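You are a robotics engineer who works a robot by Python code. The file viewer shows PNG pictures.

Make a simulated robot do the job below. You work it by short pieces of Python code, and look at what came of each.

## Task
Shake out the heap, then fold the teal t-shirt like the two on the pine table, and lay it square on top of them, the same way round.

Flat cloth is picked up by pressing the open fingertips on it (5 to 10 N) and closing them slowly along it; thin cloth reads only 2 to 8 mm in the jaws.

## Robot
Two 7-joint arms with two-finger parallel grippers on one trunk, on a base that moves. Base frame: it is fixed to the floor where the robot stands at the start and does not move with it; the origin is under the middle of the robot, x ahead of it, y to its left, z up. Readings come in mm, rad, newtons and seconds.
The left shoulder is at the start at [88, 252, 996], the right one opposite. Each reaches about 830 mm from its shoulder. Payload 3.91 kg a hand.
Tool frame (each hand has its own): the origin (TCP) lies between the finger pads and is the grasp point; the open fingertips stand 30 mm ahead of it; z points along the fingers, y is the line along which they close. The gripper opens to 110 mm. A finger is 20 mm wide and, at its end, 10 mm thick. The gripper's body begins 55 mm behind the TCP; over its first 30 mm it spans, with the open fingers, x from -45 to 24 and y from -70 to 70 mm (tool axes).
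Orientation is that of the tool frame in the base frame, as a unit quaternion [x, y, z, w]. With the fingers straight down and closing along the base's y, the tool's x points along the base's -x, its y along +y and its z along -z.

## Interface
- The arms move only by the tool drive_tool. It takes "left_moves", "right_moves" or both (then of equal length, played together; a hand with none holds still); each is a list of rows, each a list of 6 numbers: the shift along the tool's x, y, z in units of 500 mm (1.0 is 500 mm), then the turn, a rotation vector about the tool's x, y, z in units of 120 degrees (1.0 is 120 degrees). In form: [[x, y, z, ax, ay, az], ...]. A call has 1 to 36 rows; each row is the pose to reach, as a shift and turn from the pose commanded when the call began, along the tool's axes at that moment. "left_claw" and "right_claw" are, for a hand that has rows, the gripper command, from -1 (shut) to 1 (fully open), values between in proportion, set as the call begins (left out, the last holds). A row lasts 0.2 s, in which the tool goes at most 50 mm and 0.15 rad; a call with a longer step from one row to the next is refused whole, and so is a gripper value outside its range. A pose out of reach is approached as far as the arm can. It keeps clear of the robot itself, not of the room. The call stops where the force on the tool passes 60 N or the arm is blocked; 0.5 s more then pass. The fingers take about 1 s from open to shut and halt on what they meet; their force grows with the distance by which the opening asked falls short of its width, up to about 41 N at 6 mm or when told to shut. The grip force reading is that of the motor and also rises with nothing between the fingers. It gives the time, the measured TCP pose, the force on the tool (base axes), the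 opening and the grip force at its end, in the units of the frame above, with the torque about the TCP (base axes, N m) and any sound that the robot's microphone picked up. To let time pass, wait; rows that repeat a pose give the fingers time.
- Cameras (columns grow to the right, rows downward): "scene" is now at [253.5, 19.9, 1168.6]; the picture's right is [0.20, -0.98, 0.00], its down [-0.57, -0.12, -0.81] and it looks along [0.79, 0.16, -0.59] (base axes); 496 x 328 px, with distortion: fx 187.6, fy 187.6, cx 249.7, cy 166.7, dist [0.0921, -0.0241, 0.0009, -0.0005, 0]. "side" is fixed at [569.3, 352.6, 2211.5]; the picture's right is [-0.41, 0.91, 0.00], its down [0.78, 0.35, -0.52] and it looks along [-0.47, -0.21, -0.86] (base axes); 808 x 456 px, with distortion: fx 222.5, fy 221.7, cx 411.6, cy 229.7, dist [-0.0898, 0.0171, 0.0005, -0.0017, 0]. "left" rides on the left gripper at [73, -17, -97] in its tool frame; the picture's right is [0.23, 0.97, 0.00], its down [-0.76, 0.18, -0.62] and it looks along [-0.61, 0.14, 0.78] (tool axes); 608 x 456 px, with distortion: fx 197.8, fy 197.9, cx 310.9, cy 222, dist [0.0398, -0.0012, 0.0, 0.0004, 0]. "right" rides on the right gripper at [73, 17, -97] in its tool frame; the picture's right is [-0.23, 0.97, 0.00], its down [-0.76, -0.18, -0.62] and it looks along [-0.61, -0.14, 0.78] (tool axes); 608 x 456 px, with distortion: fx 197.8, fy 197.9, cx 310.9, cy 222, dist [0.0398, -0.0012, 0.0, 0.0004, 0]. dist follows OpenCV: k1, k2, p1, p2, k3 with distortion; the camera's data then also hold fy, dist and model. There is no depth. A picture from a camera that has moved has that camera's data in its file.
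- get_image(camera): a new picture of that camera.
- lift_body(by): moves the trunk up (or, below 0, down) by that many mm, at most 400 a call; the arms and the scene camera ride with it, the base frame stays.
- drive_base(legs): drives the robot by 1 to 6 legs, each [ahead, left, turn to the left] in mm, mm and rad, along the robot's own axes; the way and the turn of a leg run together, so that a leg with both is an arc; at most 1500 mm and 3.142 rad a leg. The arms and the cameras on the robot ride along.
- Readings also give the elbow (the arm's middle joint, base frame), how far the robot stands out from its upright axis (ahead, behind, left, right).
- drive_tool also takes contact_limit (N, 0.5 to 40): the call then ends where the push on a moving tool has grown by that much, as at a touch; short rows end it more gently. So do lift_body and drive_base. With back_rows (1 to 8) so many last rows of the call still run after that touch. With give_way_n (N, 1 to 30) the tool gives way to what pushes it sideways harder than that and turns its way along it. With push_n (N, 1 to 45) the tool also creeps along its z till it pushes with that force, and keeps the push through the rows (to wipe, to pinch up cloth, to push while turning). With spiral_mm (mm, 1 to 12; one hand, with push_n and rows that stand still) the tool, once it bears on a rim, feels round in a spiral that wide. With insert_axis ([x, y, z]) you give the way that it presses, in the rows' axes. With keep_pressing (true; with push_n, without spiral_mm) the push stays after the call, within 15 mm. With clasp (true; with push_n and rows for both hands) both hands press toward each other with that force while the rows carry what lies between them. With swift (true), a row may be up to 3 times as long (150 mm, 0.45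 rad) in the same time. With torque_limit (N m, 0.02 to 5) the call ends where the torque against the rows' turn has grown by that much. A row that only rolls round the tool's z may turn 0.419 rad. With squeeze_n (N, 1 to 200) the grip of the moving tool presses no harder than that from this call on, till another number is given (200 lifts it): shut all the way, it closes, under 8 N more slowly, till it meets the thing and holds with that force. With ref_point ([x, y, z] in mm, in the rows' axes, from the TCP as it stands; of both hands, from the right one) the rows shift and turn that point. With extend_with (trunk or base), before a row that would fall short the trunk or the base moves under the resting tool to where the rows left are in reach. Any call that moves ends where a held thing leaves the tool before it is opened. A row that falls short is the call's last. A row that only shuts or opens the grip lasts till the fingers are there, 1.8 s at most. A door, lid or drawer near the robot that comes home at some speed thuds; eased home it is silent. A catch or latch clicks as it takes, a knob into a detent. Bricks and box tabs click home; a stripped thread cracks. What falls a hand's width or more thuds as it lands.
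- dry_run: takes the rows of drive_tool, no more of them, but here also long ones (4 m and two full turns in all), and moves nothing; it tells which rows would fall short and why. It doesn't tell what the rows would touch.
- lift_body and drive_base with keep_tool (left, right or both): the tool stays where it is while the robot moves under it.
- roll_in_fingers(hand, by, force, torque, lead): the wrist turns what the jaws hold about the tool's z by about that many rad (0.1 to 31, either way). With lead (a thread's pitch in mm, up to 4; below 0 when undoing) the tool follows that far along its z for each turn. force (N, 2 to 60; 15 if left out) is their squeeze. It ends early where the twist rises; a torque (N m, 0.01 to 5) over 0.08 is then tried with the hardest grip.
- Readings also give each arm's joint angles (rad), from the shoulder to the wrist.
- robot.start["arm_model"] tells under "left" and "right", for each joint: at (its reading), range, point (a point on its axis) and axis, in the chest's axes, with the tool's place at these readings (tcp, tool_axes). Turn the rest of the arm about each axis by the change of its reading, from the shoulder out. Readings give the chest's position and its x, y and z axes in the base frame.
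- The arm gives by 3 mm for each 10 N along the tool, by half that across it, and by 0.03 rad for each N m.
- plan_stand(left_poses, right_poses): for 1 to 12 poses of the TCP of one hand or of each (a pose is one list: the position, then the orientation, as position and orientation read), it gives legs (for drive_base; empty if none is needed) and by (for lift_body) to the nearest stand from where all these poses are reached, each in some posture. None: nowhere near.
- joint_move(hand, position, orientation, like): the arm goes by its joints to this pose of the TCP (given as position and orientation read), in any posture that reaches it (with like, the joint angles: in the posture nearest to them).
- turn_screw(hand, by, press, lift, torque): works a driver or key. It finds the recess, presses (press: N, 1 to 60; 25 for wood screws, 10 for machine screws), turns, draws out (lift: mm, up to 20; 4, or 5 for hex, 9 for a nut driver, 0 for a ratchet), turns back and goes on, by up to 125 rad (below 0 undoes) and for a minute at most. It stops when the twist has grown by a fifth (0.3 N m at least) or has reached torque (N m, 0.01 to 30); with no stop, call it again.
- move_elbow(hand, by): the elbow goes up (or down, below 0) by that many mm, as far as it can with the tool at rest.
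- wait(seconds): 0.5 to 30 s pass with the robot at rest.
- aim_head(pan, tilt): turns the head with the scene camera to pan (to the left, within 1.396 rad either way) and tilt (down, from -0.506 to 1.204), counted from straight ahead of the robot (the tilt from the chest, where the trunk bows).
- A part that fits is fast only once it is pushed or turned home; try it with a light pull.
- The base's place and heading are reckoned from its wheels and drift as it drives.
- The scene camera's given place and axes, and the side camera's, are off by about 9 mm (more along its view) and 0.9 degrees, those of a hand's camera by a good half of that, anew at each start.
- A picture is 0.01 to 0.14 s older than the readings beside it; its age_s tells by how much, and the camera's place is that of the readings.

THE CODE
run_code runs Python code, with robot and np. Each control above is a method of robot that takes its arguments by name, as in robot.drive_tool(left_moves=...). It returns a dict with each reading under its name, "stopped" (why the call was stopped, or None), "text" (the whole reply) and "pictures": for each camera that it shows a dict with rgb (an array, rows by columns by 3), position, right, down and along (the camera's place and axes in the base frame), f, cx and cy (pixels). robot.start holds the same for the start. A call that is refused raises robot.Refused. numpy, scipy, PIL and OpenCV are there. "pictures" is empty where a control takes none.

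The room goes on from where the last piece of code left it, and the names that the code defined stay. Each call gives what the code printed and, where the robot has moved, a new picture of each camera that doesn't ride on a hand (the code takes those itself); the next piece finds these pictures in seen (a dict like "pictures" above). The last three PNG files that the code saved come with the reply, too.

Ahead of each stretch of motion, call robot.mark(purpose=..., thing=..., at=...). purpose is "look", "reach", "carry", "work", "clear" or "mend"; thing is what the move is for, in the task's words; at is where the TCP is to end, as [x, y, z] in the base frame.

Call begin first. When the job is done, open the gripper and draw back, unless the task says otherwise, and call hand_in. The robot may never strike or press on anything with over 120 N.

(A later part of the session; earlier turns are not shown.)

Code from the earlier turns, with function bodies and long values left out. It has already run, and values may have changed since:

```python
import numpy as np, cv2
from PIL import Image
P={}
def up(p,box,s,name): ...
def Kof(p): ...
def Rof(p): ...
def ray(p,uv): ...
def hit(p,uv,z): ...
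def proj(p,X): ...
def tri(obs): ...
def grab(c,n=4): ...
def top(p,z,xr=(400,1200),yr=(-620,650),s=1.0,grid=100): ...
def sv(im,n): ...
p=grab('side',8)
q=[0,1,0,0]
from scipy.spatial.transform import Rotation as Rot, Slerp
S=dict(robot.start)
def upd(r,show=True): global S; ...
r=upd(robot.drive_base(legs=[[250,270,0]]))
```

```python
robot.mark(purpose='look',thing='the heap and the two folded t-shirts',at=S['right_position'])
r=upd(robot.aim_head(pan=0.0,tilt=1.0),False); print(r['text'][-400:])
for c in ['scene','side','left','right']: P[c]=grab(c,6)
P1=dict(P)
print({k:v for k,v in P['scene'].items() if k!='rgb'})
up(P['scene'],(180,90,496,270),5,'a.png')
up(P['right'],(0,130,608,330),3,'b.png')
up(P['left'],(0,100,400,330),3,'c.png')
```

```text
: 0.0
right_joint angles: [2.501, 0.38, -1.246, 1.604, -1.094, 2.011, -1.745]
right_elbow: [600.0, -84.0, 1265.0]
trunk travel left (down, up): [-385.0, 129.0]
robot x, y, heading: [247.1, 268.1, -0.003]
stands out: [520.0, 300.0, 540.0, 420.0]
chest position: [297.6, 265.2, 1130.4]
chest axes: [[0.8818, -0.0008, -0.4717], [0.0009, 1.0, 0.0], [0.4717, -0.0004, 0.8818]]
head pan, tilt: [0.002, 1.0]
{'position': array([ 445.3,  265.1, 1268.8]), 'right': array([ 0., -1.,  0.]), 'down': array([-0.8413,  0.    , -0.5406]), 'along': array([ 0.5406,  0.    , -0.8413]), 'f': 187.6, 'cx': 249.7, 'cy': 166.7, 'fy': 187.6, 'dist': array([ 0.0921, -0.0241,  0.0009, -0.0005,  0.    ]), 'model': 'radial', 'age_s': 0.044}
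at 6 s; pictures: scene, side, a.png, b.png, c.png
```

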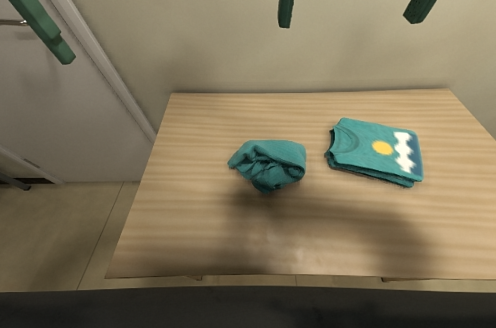

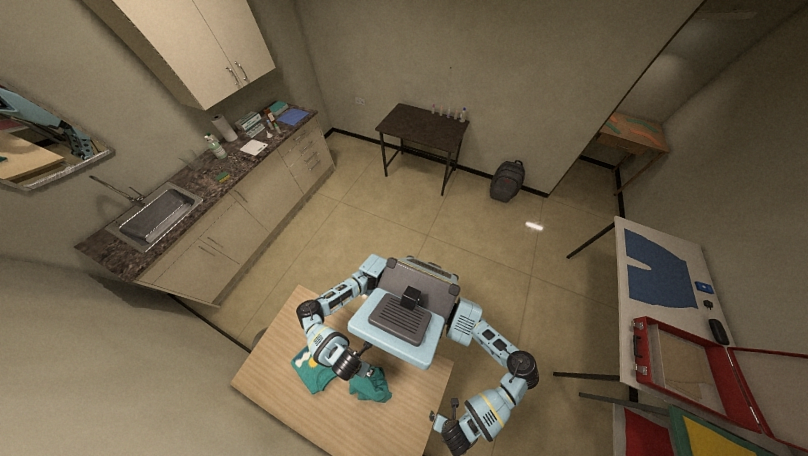

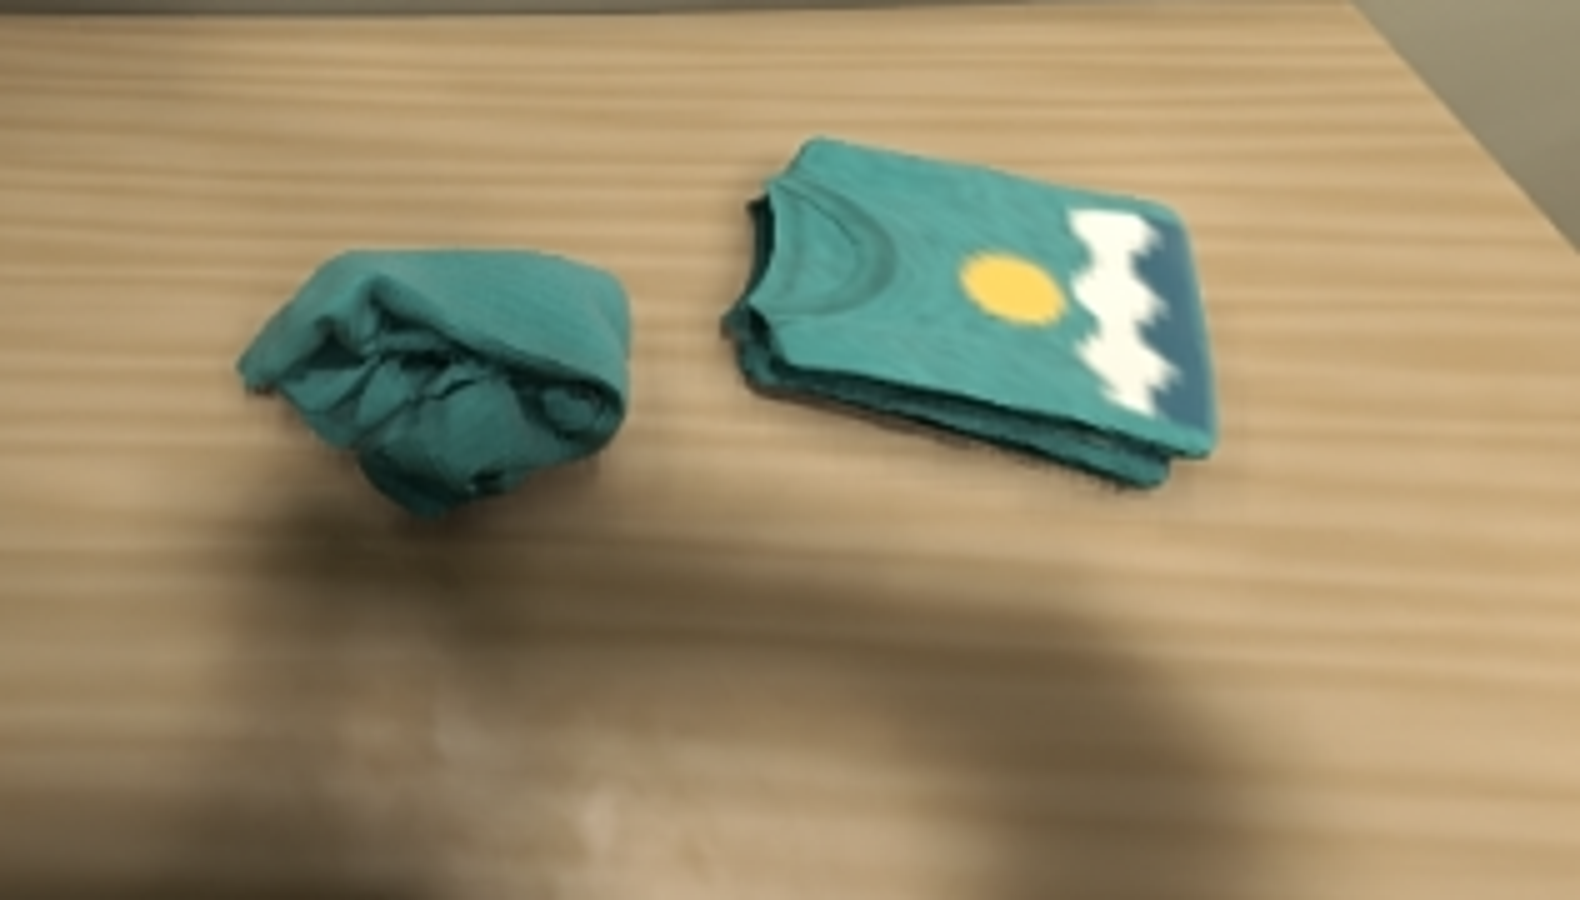

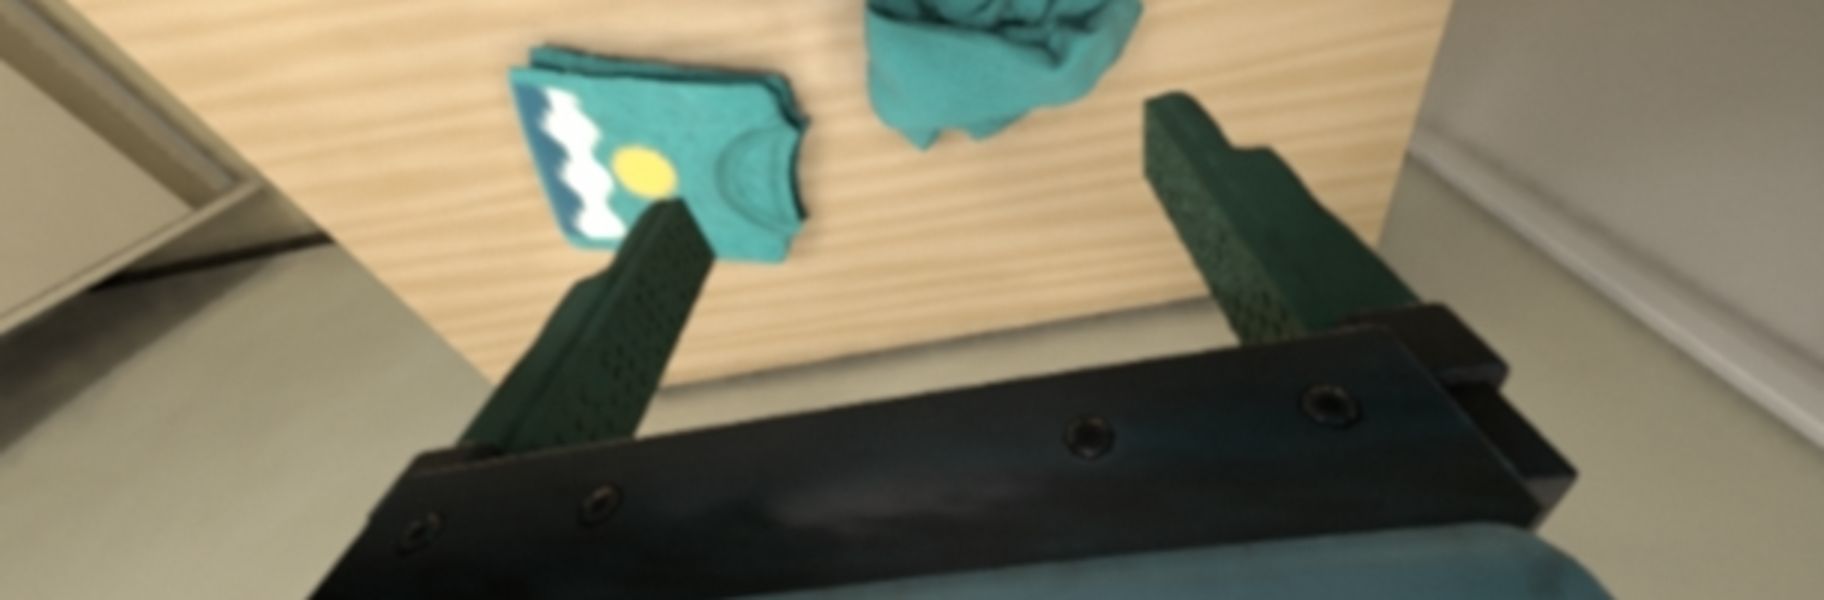

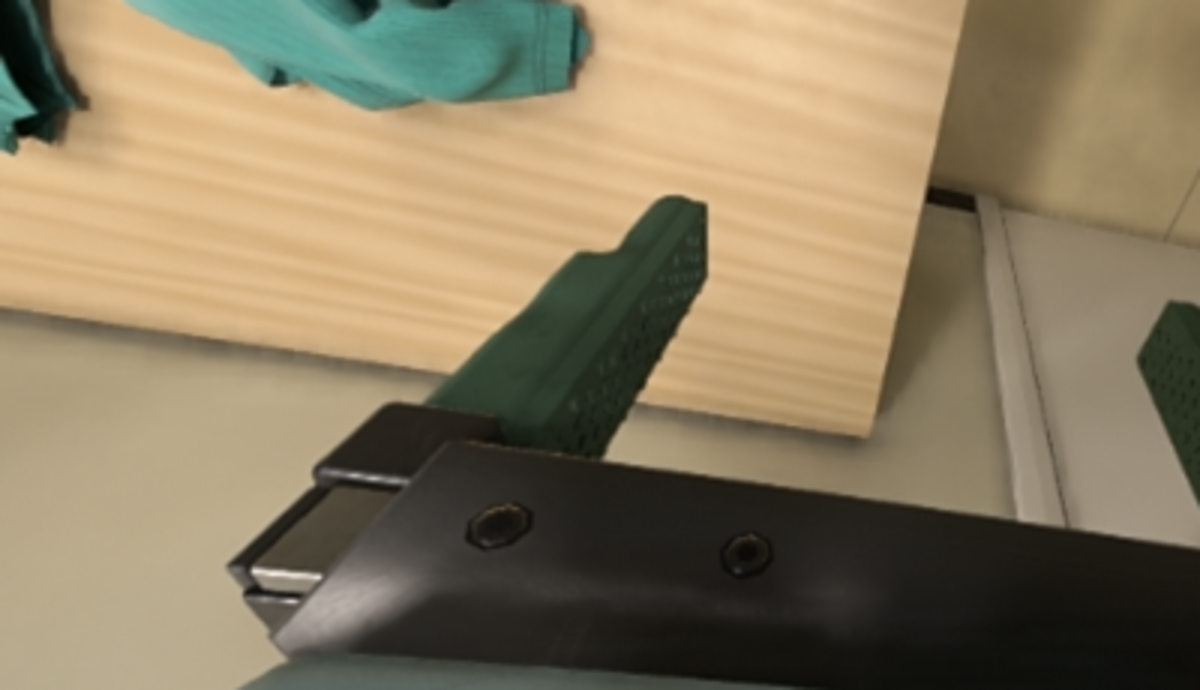

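```python
up(P['left'],(0,0,260,170),6,'a.png')
up(P['right'],(260,40,410,190),8,'b.png')
sv(np.hstack([top(P[c],790,(640,960),(40,400),s=1.5,grid=50) for c in('scene','left','right')]),'c.png')
```

```text
at 6 s; pictures: a.png, b.png, c.png
```

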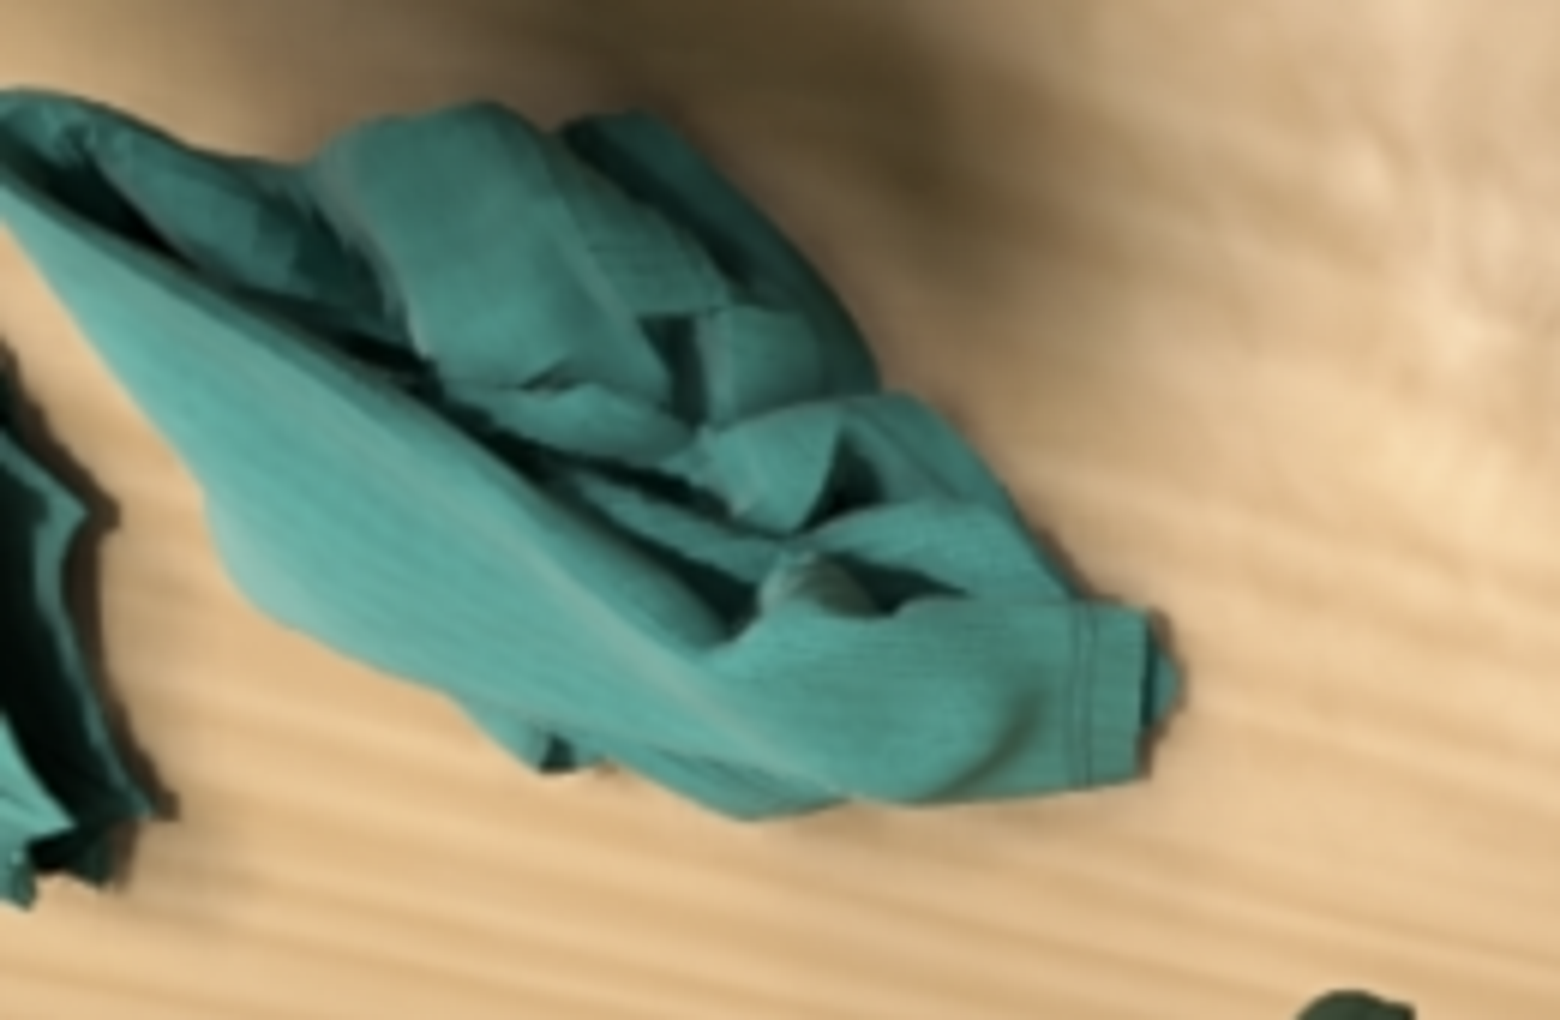

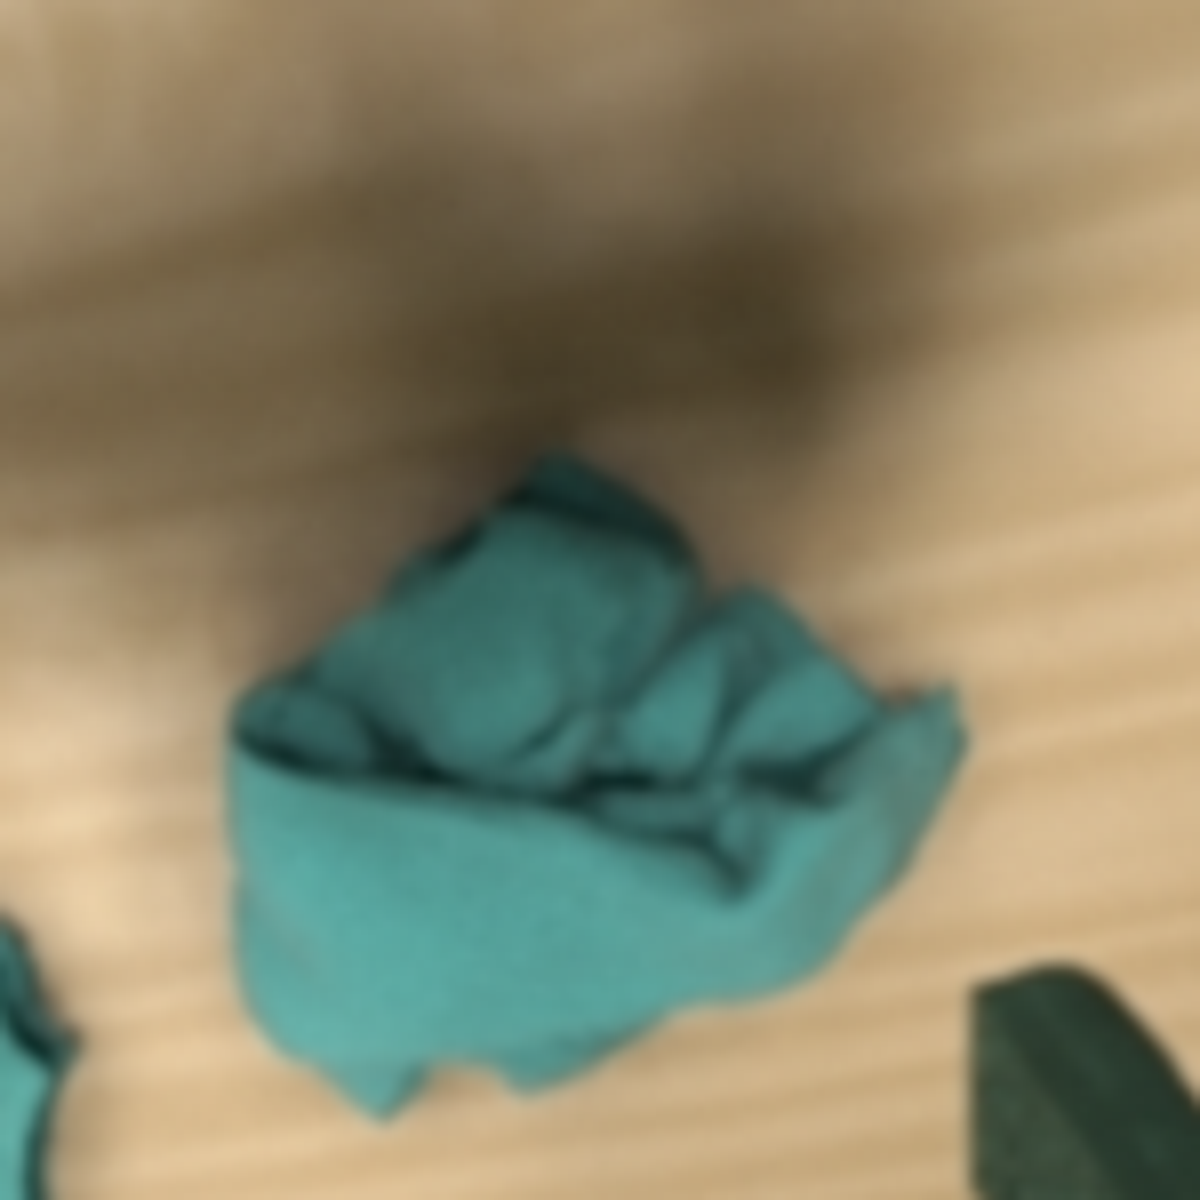

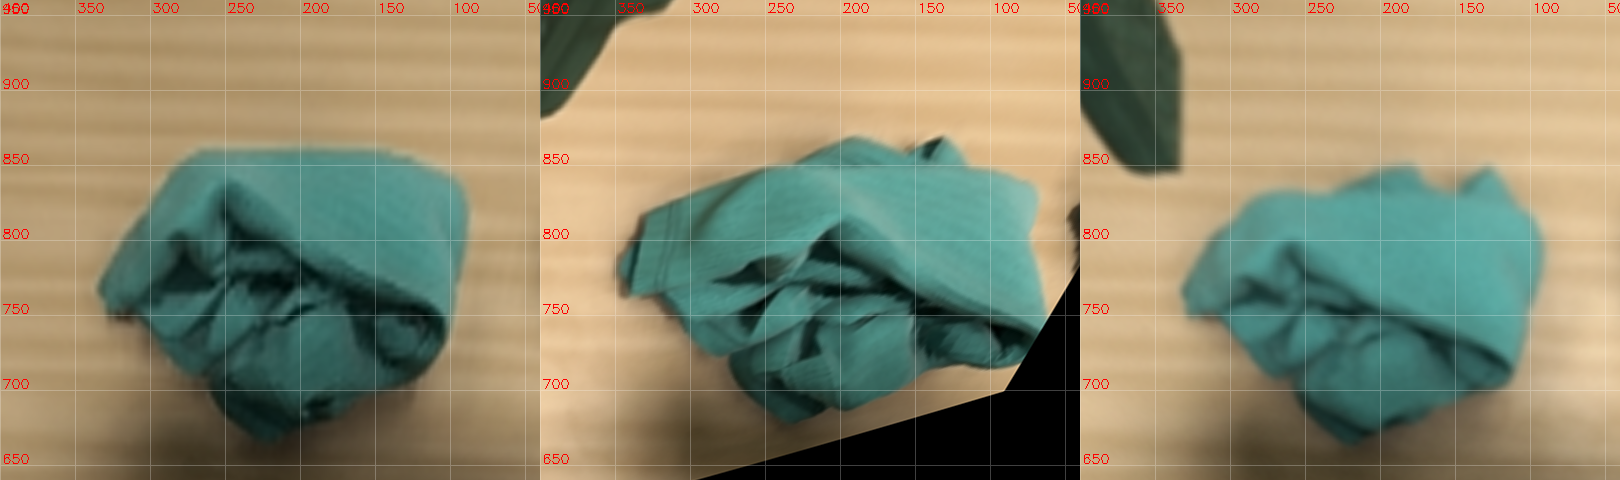

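```python
from scipy.optimize import least_squares
AM=robot.start['arm_model']
def chest():
    return np.array(S['chest position']),np.array(S['chest axes']).T
def fk(h,q,ch=None):
    m=AM[h]; c,C=ch or chest()
    R=np.eye(3); t=np.zeros(3); pts=[]
    for i in range(7):
        a=np.array(m['axis'][i]);a/=np.linalg.norm(a); p=np.array(m['point'][i])
        pts.append(R@p+t)
        Ri=Rot.from_rotvec(a*(q[i]-m['at'][i])).as_matrix()
        t=R@(p-Ri@p)+t; R=R@Ri
    tcp=R@np.array(m['tcp'])+t; T=R@np.array(m['tool_axes']).T
    return c+C@tcp, C@T, np.array([c+C@p for p in pts])
for h in('left','right'):
    a,b,c=fk(h,S[h+'_joint angles']); print(a.round(),b.round(2),c.round())
def pose(h): return np.array(S[h+'_position'],float),Rot.from_quat(S[h+'_orientation'])
R0=Rot.from_quat([0,1,0,0])
def down(yaw): return Rot.from_euler('z',yaw,degrees=True)*R0
def frame(z,x=None,y=None):
    z=np.array(z,float); z/=np.linalg.norm(z)
    if x is not None:
        x=np.array(x,float); x-=z*(x@z); x/=np.linalg.norm(x); y=np.cross(z,x)
    else:
        y=np.array(y,float); y-=z*(y@z); y/=np.linalg.norm(y); x=np.cross(y,z)
    return Rot.from_matrix(np.c_[x,y,z])
def ik(h,p,R,q0,ch=None,w=3.):
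    rg=np.array(AM[h]['range']); q0=np.clip(q0,rg[:,0]+.02,rg[:,1]-.02)
    def f(q):
        a,b,c=fk(h,q,ch)
        return np.r_[a-p,300*(Rot.from_matrix(b)*R.inv()).as_rotvec(),w*(q-q0)]
    s=least_squares(f,q0,bounds=(rg[:,0]+.01,rg[:,1]-.01))
    return s.x,np.linalg.norm(s.fun[:6])
from scipy.interpolate import CubicSpline, PchipInterpolator
from scipy.spatial.transform import RotationSpline
def dense(start,wps,m=400,ts=None):
    Pp=np.array([start[0]]+[w[0] for w in wps],float); Rs=Rot.concatenate([start[1]]+[w[1] for w in wps])
    if ts is None:
        d=np.maximum(np.linalg.norm(np.diff(Pp,axis=0),axis=1),330*(Rs[1:]*Rs[:-1].inv()).magnitude())+1e-3
        ts=np.r_[0,np.cumsum(d)]/d.sum()
    u=np.linspace(0,1,m)
    return ts,PchipInterpolator(ts,Pp),Slerp(ts,Rs)
def ease(n,a=.2):
    t=np.arange(1,n+1)/n; v=1/(1-a)
    return np.clip(np.where(t<a,v*t*t/(2*a),np.where(t>1-a,1-v*(1-t)**2/(2*a),v*(t-a/2))),0,1)
def plan(L=None,R=None,step=45,rot=.135,a=.2,nmin=1,start=None):
    H={h:w for h,w in(('left',L),('right',R)) if w}
    st={h:(start[h] if start and h in start else pose(h)) for h in H}
    ts=None
    if len(H)==2 and len(L)==len(R):
        ds=[]
        for h in H:
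            Pp=np.array([st[h][0]]+[w[0] for w in H[h]],float); Rs=Rot.concatenate([st[h][1]]+[w[1] for w in H[h]])
            ds.append(np.maximum(np.linalg.norm(np.diff(Pp,axis=0),axis=1),330*(Rs[1:]*Rs[:-1].inv()).magnitude())+1e-3)
        d=np.max(ds,0); ts=np.r_[0,np.cumsum(d)]/d.sum(); ts[-1]=1
    F={h:dense(st[h],H[h],ts=ts) for h in H}
    for n in range(nmin,400):
        u=np.r_[0,ease(n,a)]; out={}; ok=True
        for h in H:
            uu=np.clip(u,0,F[h][0][-1]); p=F[h][1](uu); r=F[h][2](uu)
            if np.linalg.norm(np.diff(p,axis=0),axis=1).max()>step or (r[1:]*r[:-1].inv()).magnitude().max()>rot: ok=False;break
            out[h]=[(p[i],r[i]) for i in range(1,n+1)]
        if ok: return out
def rows(st,seq):
    p0,r0=st
    return [np.r_[r0.inv().apply(np.array(p)-p0)/500,(r0.inv()*r).as_rotvec()/np.radians(120)].tolist() for p,r in seq]
def dry(pl):
    kw={}
    for h,seq in pl.items():
        if len(seq)>36: seq=[seq[int(round(i))] for i in np.linspace(0,len(seq)-1,36)]
        kw[h+'_moves']=rows(pose(h),seq)
    r=robot.dry_run(**kw); print('dry:',len(seq),r['text']); return r
def claw(mm): return float(np.clip(mm/55-1,-1,1))
def run(pl,lo=None,ro=None,show=True,**kw):
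    n=len(next(iter(pl.values()))); k=int(np.ceil(n/36)); idx=np.linspace(0,n,k+1).round().astype(int)
    for j in range(k):
        a={h+'_moves':rows(pose(h),seq[idx[j]:idx[j+1]]) for h,seq in pl.items()}
        if j==0:
            if lo is not None: a['left_claw']=claw(lo)
            if ro is not None: a['right_claw']=claw(ro)
        r=robot.drive_tool(**a,**kw); upd(r,show and (j==k-1 or r['stopped']))
        if r['stopped']: break
    return r
def simq(pl,every=4):
    for h,seq in pl.items():
        q=np.array(S[h+'_joint angles'])
        for i,(p,r) in enumerate(seq):
            q,e=ik(h,p,r,q)
            if i%every==0 or i==len(seq)-1: print(h,i,np.round(p),q.round(2),'err',round(e,1),'elbow',fk(h,q)[2][3].round())
pl=plan(L=[([790,335,900],down(-85)),([790,322,800],down(-85))]); dry(pl); simq(pl)
pl=plan(L=[([790,322,800],down(-85)),([770,320,1100],frame([.2,-.4,-1],y=[1,.3,0])),([740,300,1450],frame([.5,-.85,-.15],y=[1,.6,0]))]); dry(pl); simq(pl)
```

```text
[ 716.  576. 1158.] [[-1.   -0.01  0.  ]
 [-0.01  1.   -0.  ]
 [-0.   -0.   -1.  ]] [[ 315.  447. 1121.]
 [ 315.  517. 1121.]
 [ 347.  584. 1188.]
 [ 446.  728. 1345.]
 [ 541.  691. 1360.]
 [ 715.  576. 1348.]
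 [ 715.  576. 1293.]]
[ 672.  180. 1218.] [[-1.   -0.01 -0.01]
 [-0.01  1.   -0.  ]
 [ 0.01  0.   -1.  ]] [[ 315.   83. 1121.]
 [ 315.   13. 1121.]
 [ 399.  -24. 1160.]
 [ 600.  -84. 1265.]
 [ 641.   -7. 1320.]
 [ 673.  180. 1408.]
 [ 673.  180. 1353.]]
dry: 17 left hand would fall short: row 8, 9, 10, 11, 12, 13, 14, 15, 16, 17 (row 8: joint 2 at its end (1 is at the shoulder); short by 27.0 mm and 0.105 rad; another posture of the arm reaches the last pose; with extend_with the robot looks for a place from which the rows are in reach)
left 0 [ 717.  571. 1157.] [ 0.05  2.41  0.67  1.72  2.31 -1.5   0.58] err 0.0 elbow [ 449.  725. 1346.]
left 4 [ 751.  475. 1117.] [-0.23  2.56  0.93  1.67  2.24 -1.44  0.38] err 0.0 elbow [ 522.  681. 1327.]
left 8 [ 780.  386. 1022.] [-0.88  2.56  1.57  1.7   1.74 -1.61  0.17] err 27.1 elbow [ 604.  676. 1178.]
left 12 [790. 335. 900.] [-1.14  2.56  1.56  1.76  1.5  -1.42 -0.3 ] err 65.7 elbow [ 609.  676. 1102.]
left 16 [790. 322. 800.] [-1.14  2.56  1.32  1.76  1.45 -1.15 -0.28] err 89.1 elbow [ 608.  677. 1095.]
dry: 36 left hand would fall short: row 10, 11, 12, 13, 14, 15, 16, 17, 18, 19, 20, 21, 22, 23, 24 (row 10: joint 1, 2 at its end (1 is at the shoulder); short by 25.0 mm and 0.087 rad; another posture of the arm reaches the last pose; with extend_with the robot looks for a place from which the rows are in reach)
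left 0 [ 716.  574. 1154.] [ 0.05  2.4   0.66  1.73  2.3  -1.5   0.59] err 0.0 elbow [ 447.  727. 1345.]
left 4 [ 729.  536. 1077.] [-0.1   2.45  0.68  1.83  2.23 -1.3   0.57] err 0.0 elbow [ 485.  715. 1330.]
left 8 [754. 455. 942.] [-0.57  2.56  0.91  1.81  1.93 -1.15  0.54] err 0.0 elbow [ 578.  681. 1247.]
left 12 [777. 376. 844.] [-1.14  2.56  1.41  1.73  1.48 -1.32  0.29] err 35.2 elbow [ 608.  676. 1098.]
left 16 [788. 329. 804.] [-1.14  2.56  1.32  1.76  1.45 -1.17 -0.08] err 81.9 elbow [ 608.  677. 1095.]
left 20 [788. 321. 824.] [-1.14  2.56  1.36  1.76  1.46 -1.14 -0.24] err 70.4 elbow [ 608.  677. 1096.]
left 24 [779. 321. 973.] [-1.01  2.56  1.57  1.8   1.61 -1.27 -0.12] err 28.8 elbow [ 609.  676. 1142.]
left 28 [ 768.  320. 1129.] [-0.68  2.56  1.57  1.75  1.9  -1.22 -0.06] err 4.7 elbow [ 586.  676. 1235.]
left 32 [ 757.  314. 1261.] [-0.6   2.49  1.74  1.73  1.96 -1.07  0.03] err 0.0 elbow [ 563.  696. 1256.]
left 36 [ 747.  306. 1381.] [-0.52  2.49  1.85  1.66  1.94 -0.89  0.16] err 0.0 elbow [ 550.  696. 1277.]
left 40 [ 741.  301. 1442.] [-0.47  2.51  1.88  1.61  1.89 -0.78  0.25] err 0.0 elbow [ 546.  689. 1291.]
left 42 [ 740.  300. 1450.] [-0.47  2.52  1.88  1.6   1.88 -0.77  0.26] err 0.0 elbow [ 545.  688. 1293.]
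at 6 s; pictures: scene, side
```

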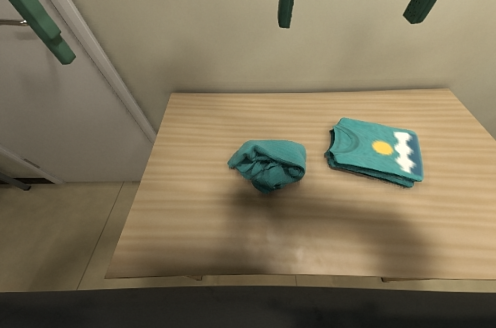

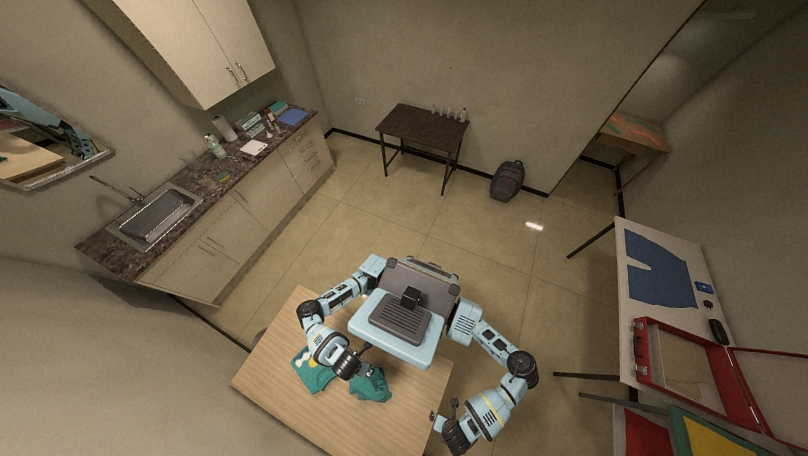

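```python
rng=np.random.default_rng(0)
def sols(h,p,R,n=40,ch=None):
    rg=np.array(AM[h]['range']); out=[]
    mid=rg.mean(1); half=(rg[:,1]-rg[:,0])/2
    for i in range(n):
        q0=rng.uniform(rg[:,0],rg[:,1])
        def f(q):
            a,b,c=fk(h,q,ch)
            return np.r_[a-p,300*(Rot.from_matrix(b)*R.inv()).as_rotvec(),2*((q-mid)/half)**3]
        s=least_squares(f,q0,bounds=(rg[:,0],rg[:,1]),max_nfev=80)
        if np.linalg.norm(s.fun[:6])<1 and not any(np.abs(s.x-o).max()<.3 for o in out): out.append(s.x)
    return out
for h,p,y in(('left',[790,335,900],-85),('right',[790,200,900],85),('right',[790,200,900],0)):
    for q in sols(h,p,down(y),25): print(h,y,q.round(2),'elbow',fk(h,q)[2][3].round())
pl=plan(R=[([790,200,900],down(85)),([790,200,800],down(85))]); dry(pl); simq(pl)
```

```text
left -85 [ 2.12  0.34 -1.75  1.5  -1.5   1.42  2.81] elbow [ 639.  600. 1135.]
left -85 [ 2.06  0.35 -1.66  1.5   1.58 -1.48 -0.33] elbow [ 639.  603. 1118.]
right 85 [ 2.12  0.33 -1.75  1.49 -1.5   1.41  2.81] elbow [ 639.  -66. 1136.]
right 85 [ 2.06  0.33 -1.66  1.49  1.58 -1.48 -0.33] elbow [ 639.  -68. 1118.]
right 0 [ 2.1   0.33 -1.72  1.49 -1.52  1.44 -1.99] elbow [ 639.  -67. 1129.]
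right 0 [ 2.06  0.33 -1.66  1.49  1.58 -1.48  1.16] elbow [ 639.  -68. 1118.]
dry: 17 right hand would fall short: row 10, 11, 12, 13, 14, 15, 16, 17 (row 10: joint 7 at its end (1 is at the shoulder); short by 8.0 mm and 0.035 rad; another posture of the arm reaches the last pose; with extend_with the robot looks for a place from which the rows are in reach)
right 0 [ 675.  180. 1216.] [ 2.51  0.38 -1.27  1.6  -1.09  2.   -1.78] err 0.0 elbow [ 599.  -85. 1267.]
right 4 [ 728.  189. 1151.] [ 2.36  0.35 -1.31  1.54 -1.28  1.94 -2.29] err 0.0 elbow [ 621.  -75. 1224.]
right 8 [ 774.  197. 1037.] [ 2.17  0.34 -1.4   1.52 -1.48  1.78 -2.91] err 0.0 elbow [ 636.  -71. 1159.]
right 12 [790. 200. 900.] [ 2.34  0.3  -2.05  1.8  -1.57  1.13 -2.99] err 85.9 elbow [ 632.  -58. 1198.]
right 16 [790. 200. 800.] [ 2.34  0.12 -2.39  1.71 -1.57  0.76 -2.99] err 72.8 elbow [ 641.   -7. 1192.]
at 6 s; pictures: scene, side
```

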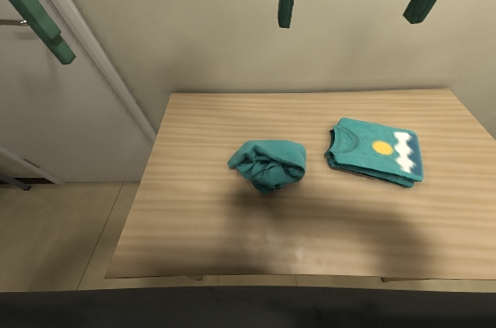

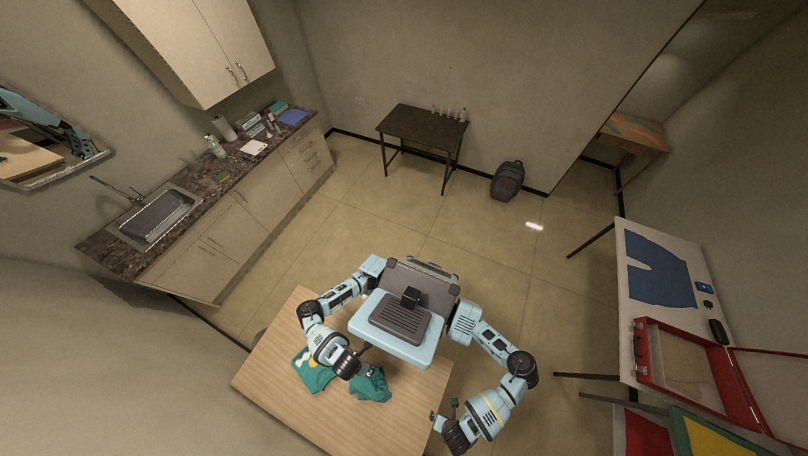

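```python
def jpath(h,q1,n=10):
    q0=np.array(S[h+'_joint angles'])
    for t in np.linspace(0,1,n+1):
        a,b,c=fk(h,q0+(np.array(q1)-q0)*t); print(round(t,1),a.round(),'z',b[:,2].round(2),'elbow',c[3].round(),'wrist',c[5].round())
QN=np.array([2.06,0.35,-1.66,1.5,1.58,-1.48,-0.33])
q1,e=ik('left',[790,345,920],down(-85),QN); print(q1,e); jpath('left',q1)
```

```text
[ 2.09145772  0.37782596 -1.64487384  1.52339633  1.60101721 -1.50895471
 -0.33908898] 0.002009176575797928
0.0 [ 716.  576. 1158.] z [ 0. -0. -1.] elbow [ 446.  728. 1345.] wrist [ 715.  576. 1348.]
0.1 [ 701.  680. 1158.] z [ 0.09 -0.07 -0.99] elbow [ 390.  779. 1315.] wrist [ 685.  694. 1347.]
0.2 [ 679.  755. 1124.] z [ 0.14 -0.17 -0.98] elbow [ 349.  818. 1263.] wrist [ 653.  788. 1309.]
0.3 [ 668.  789. 1065.] z [ 0.16 -0.3  -0.94] elbow [ 332.  842. 1198.] wrist [ 638.  846. 1244.]
0.4 [676. 780. 998.] z [ 0.14 -0.42 -0.9 ] elbow [ 343.  850. 1131.] wrist [ 649.  860. 1168.]
0.5 [701. 731. 940.] z [ 0.08 -0.52 -0.85] elbow [ 378.  842. 1074.] wrist [ 685.  830. 1102.]
0.6 [733. 654. 904.] z [-0.01 -0.56 -0.83] elbow [ 433.  818. 1036.] wrist [ 735.  761. 1061.]
0.7 [761. 562. 890.] z [-0.1  -0.54 -0.84] elbow [ 496.  781. 1023.] wrist [ 781.  664. 1050.]
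0.8 [778. 473. 893.] z [-0.16 -0.42 -0.89] elbow [ 557.  732. 1037.] wrist [ 808.  553. 1063.]
0.9 [785. 398. 904.] z [-0.13 -0.24 -0.96] elbow [ 607.  675. 1074.] wrist [ 810.  443. 1087.]
1.0 [790. 345. 920.] z [ 0. -0. -1.] elbow [ 636.  612. 1128.] wrist [ 790.  345. 1110.]
at 6 s; pictures: none, as the robot has not moved
```

```python
tgt=[788,345,920]
robot.mark(purpose='reach',thing='the heap (teal t-shirt)',at=tgt)
try:
    r=upd(robot.joint_move(hand='left',position=tgt,orientation=down(-85).as_quat().tolist(),like=q1.tolist())); print(r['text'])
    P['left']=grab('left'); up(P['left'],(0,0,608,456),2,'a.png')
except robot.Refused as e: print('refused',e)
```

```text
t 13.2 stopped None
  left [788.1, 345.2, 919.5] [ 0.675  0.738 -0.001 -0.001] F [0.1, 0.2, -0.5] open 110.0 grip 0.0
  right [672.4, 179.2, 1218.5] [-0.002  1.     0.    -0.003] F [-0.1, 0.1, -0.3] open 110.0 grip 0.0
time: 13.2
left_position: [788.1, 345.2, 919.5]
left_orientation: [0.675, 0.738, -0.001, -0.001]
left_wrist_force: [0.1, 0.2, -0.5]
left_ft_torque: [-0.02, 0.01, 0.0]
left_opening: 110.0
left_grip_force: 0.0
left_joint angles: [2.1, 0.38, -1.662, 1.529, 1.613, -1.497, -0.335]
left_elbow: [635.9, 612.1, 1131.1]
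right_position: [672.4, 179.2, 1218.5]
right_orientation: [-0.002, 1.0, 0.0, -0.003]
right_wrist_force: [-0.1, 0.1, -0.3]
right_ft_torque: [-0.02, -0.01, 0.01]
right_opening: 110.0
right_grip_force: 0.0
right_joint angles: [2.499, 0.38, -1.246, 1.606, -1.096, 2.011, -1.745]
right_elbow: [600.1, -85.0, 1265.9]
trunk travel left (down, up): [-385.0, 129.0]
robot x, y, heading: [247.1, 268.1, -0.003]
stands out: [610.0, 300.0, 420.0, 420.0]
chest position: [297.6, 265.1, 1131.1]
chest axes: [[0.8822, -0.0008, -0.4709], [0.0009, 1.0, 0.0001], [0.4709, -0.0005, 0.8822]]
head pan, tilt: [0.0, 1.0]
at 13 s; pictures: scene, side, a.png
```

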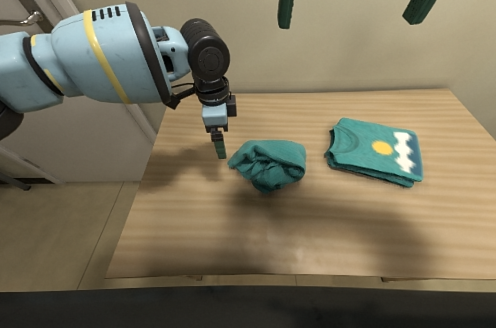

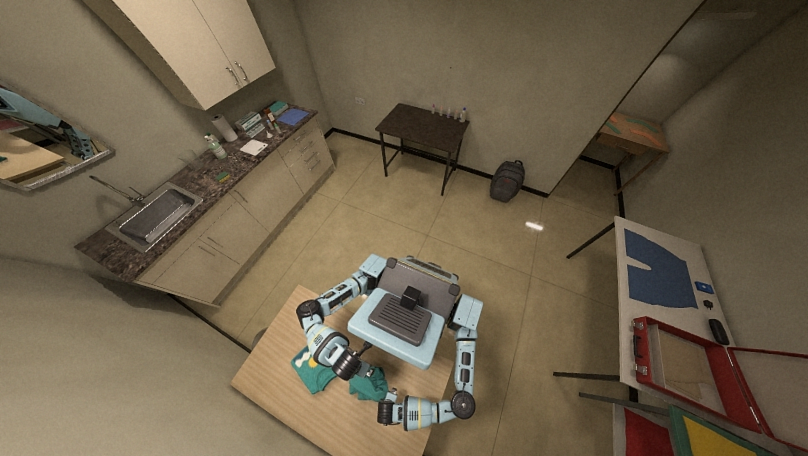

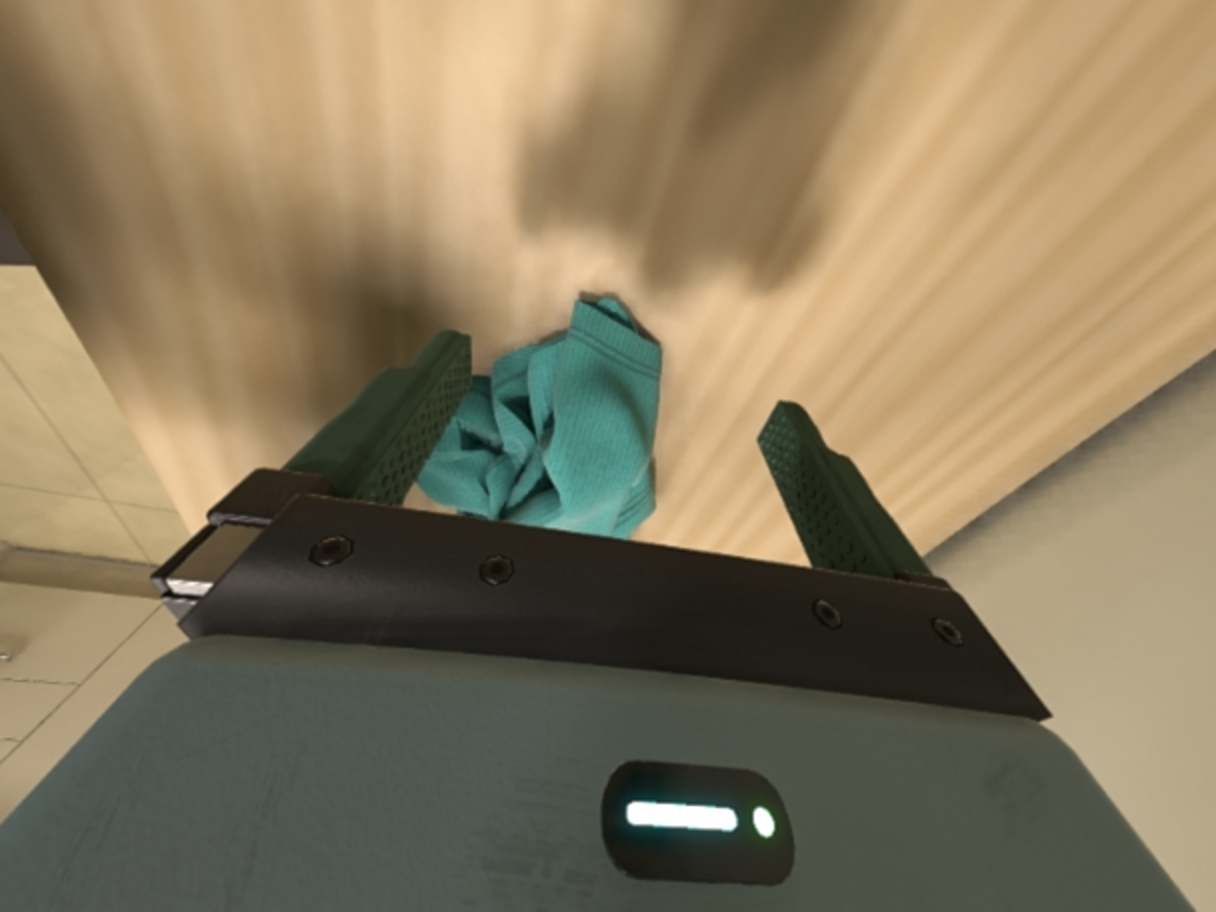

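```python
print(tri([(P['left'],(577/2,300/2)),(P1['left'],(1147/6,612/6))]))
print(tri([(P['left'],(661/2,349/2)),(P1['left'],(1138/6,778/6))]))
print(tri([(P['left'],(570/2,333/2)),(P1['left'],(1073/6,603/6))]))
up(P['left'],(200,130,360,280),7,'a.png')
sv(top(P['left'],785,(680,900),(200,400),s=4,grid=20),'b.png')
```

```text
(array([765.3, 334.6, 781.3]), [2.6, 2.6])
(array([829.6, 312.1, 757.9]), [2.9, 2.9])
(array([765.6, 319.2, 795.3]), [1.8, 1.8])
at 13 s; pictures: a.png, b.png
```

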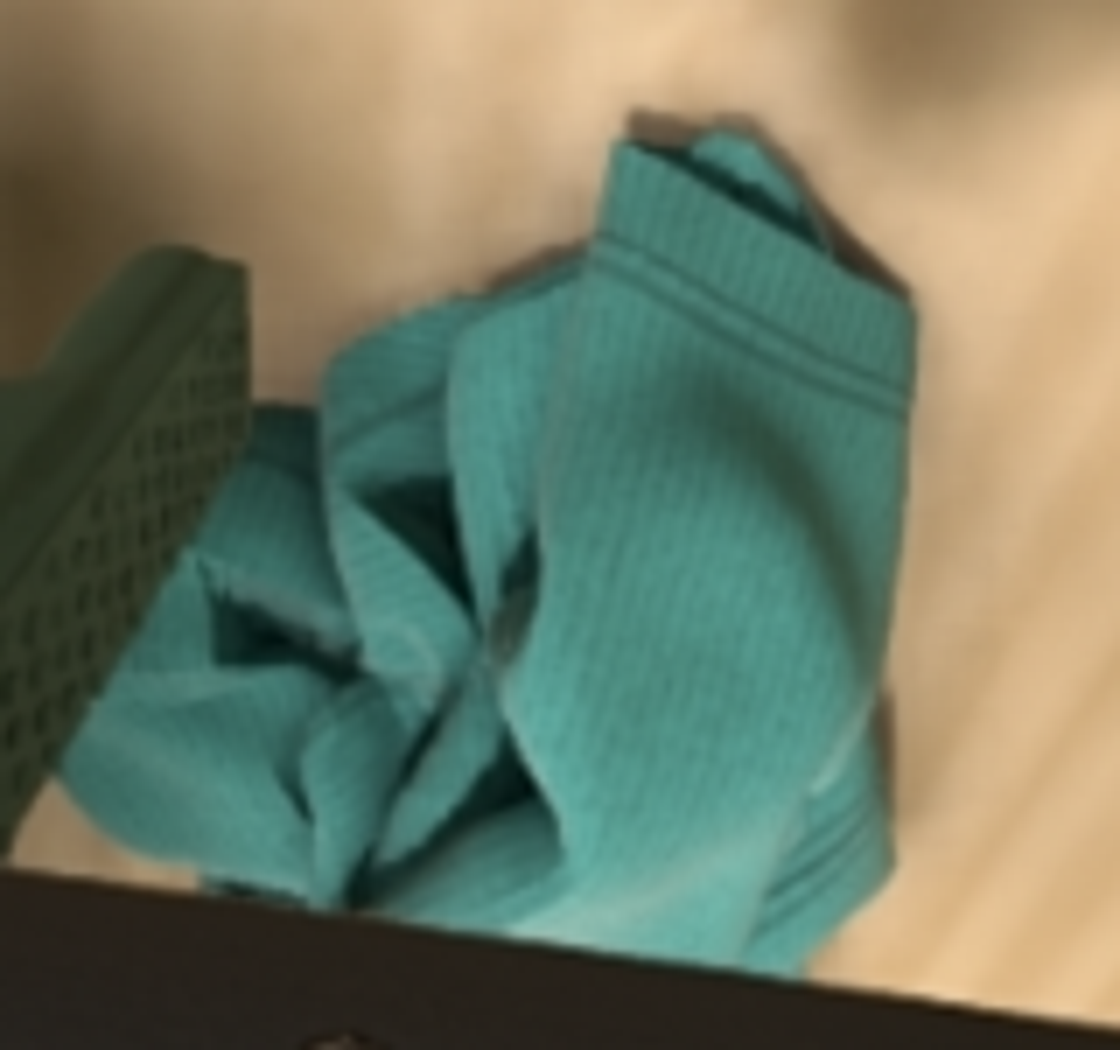

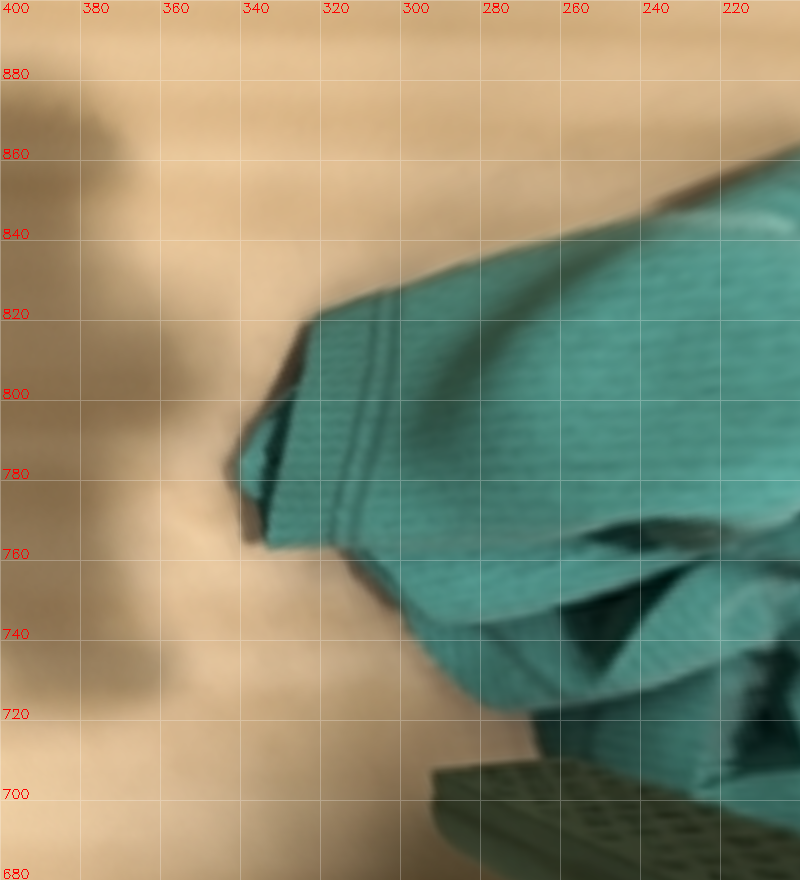

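```python
g=[796,309,815]
robot.mark(purpose='reach',thing='cuff of the teal t-shirt in the heap',at=g)
run(plan(L=[(g,down(-92))],step=35),lo=90)
def hold(h,n=1): return [[0]*6]*n
r=upd(robot.drive_tool(left_moves=[[0]*6],left_claw=-1))
P['left']=grab('left'); up(P['left'],(100,50,500,350),3,'a.png')
```

```text
t 14.4 stopped None
  left [796.4, 308.8, 815.3] [0.719 0.695 0.003 0.001] F [0.1, -0.1, 0.4] open 90.0 grip 0.2
  right [672.4, 179.2, 1218.8] [-0.002  1.     0.    -0.003] F [0.0, 0.3, -0.4] open 110.0 grip 0.1
t 19.6 stopped None
  left [796.0, 309.0, 816.1] [0.719 0.695 0.002 0.001] F [0.1, -0.2, 0.1] open 6.4 grip 20.5
  right [672.3, 179.2, 1218.7] [-0.002  1.     0.    -0.003] F [-0.1, 0.3, -0.3] open 110.0 grip 0.1
at 20 s; pictures: scene, side, a.png
```

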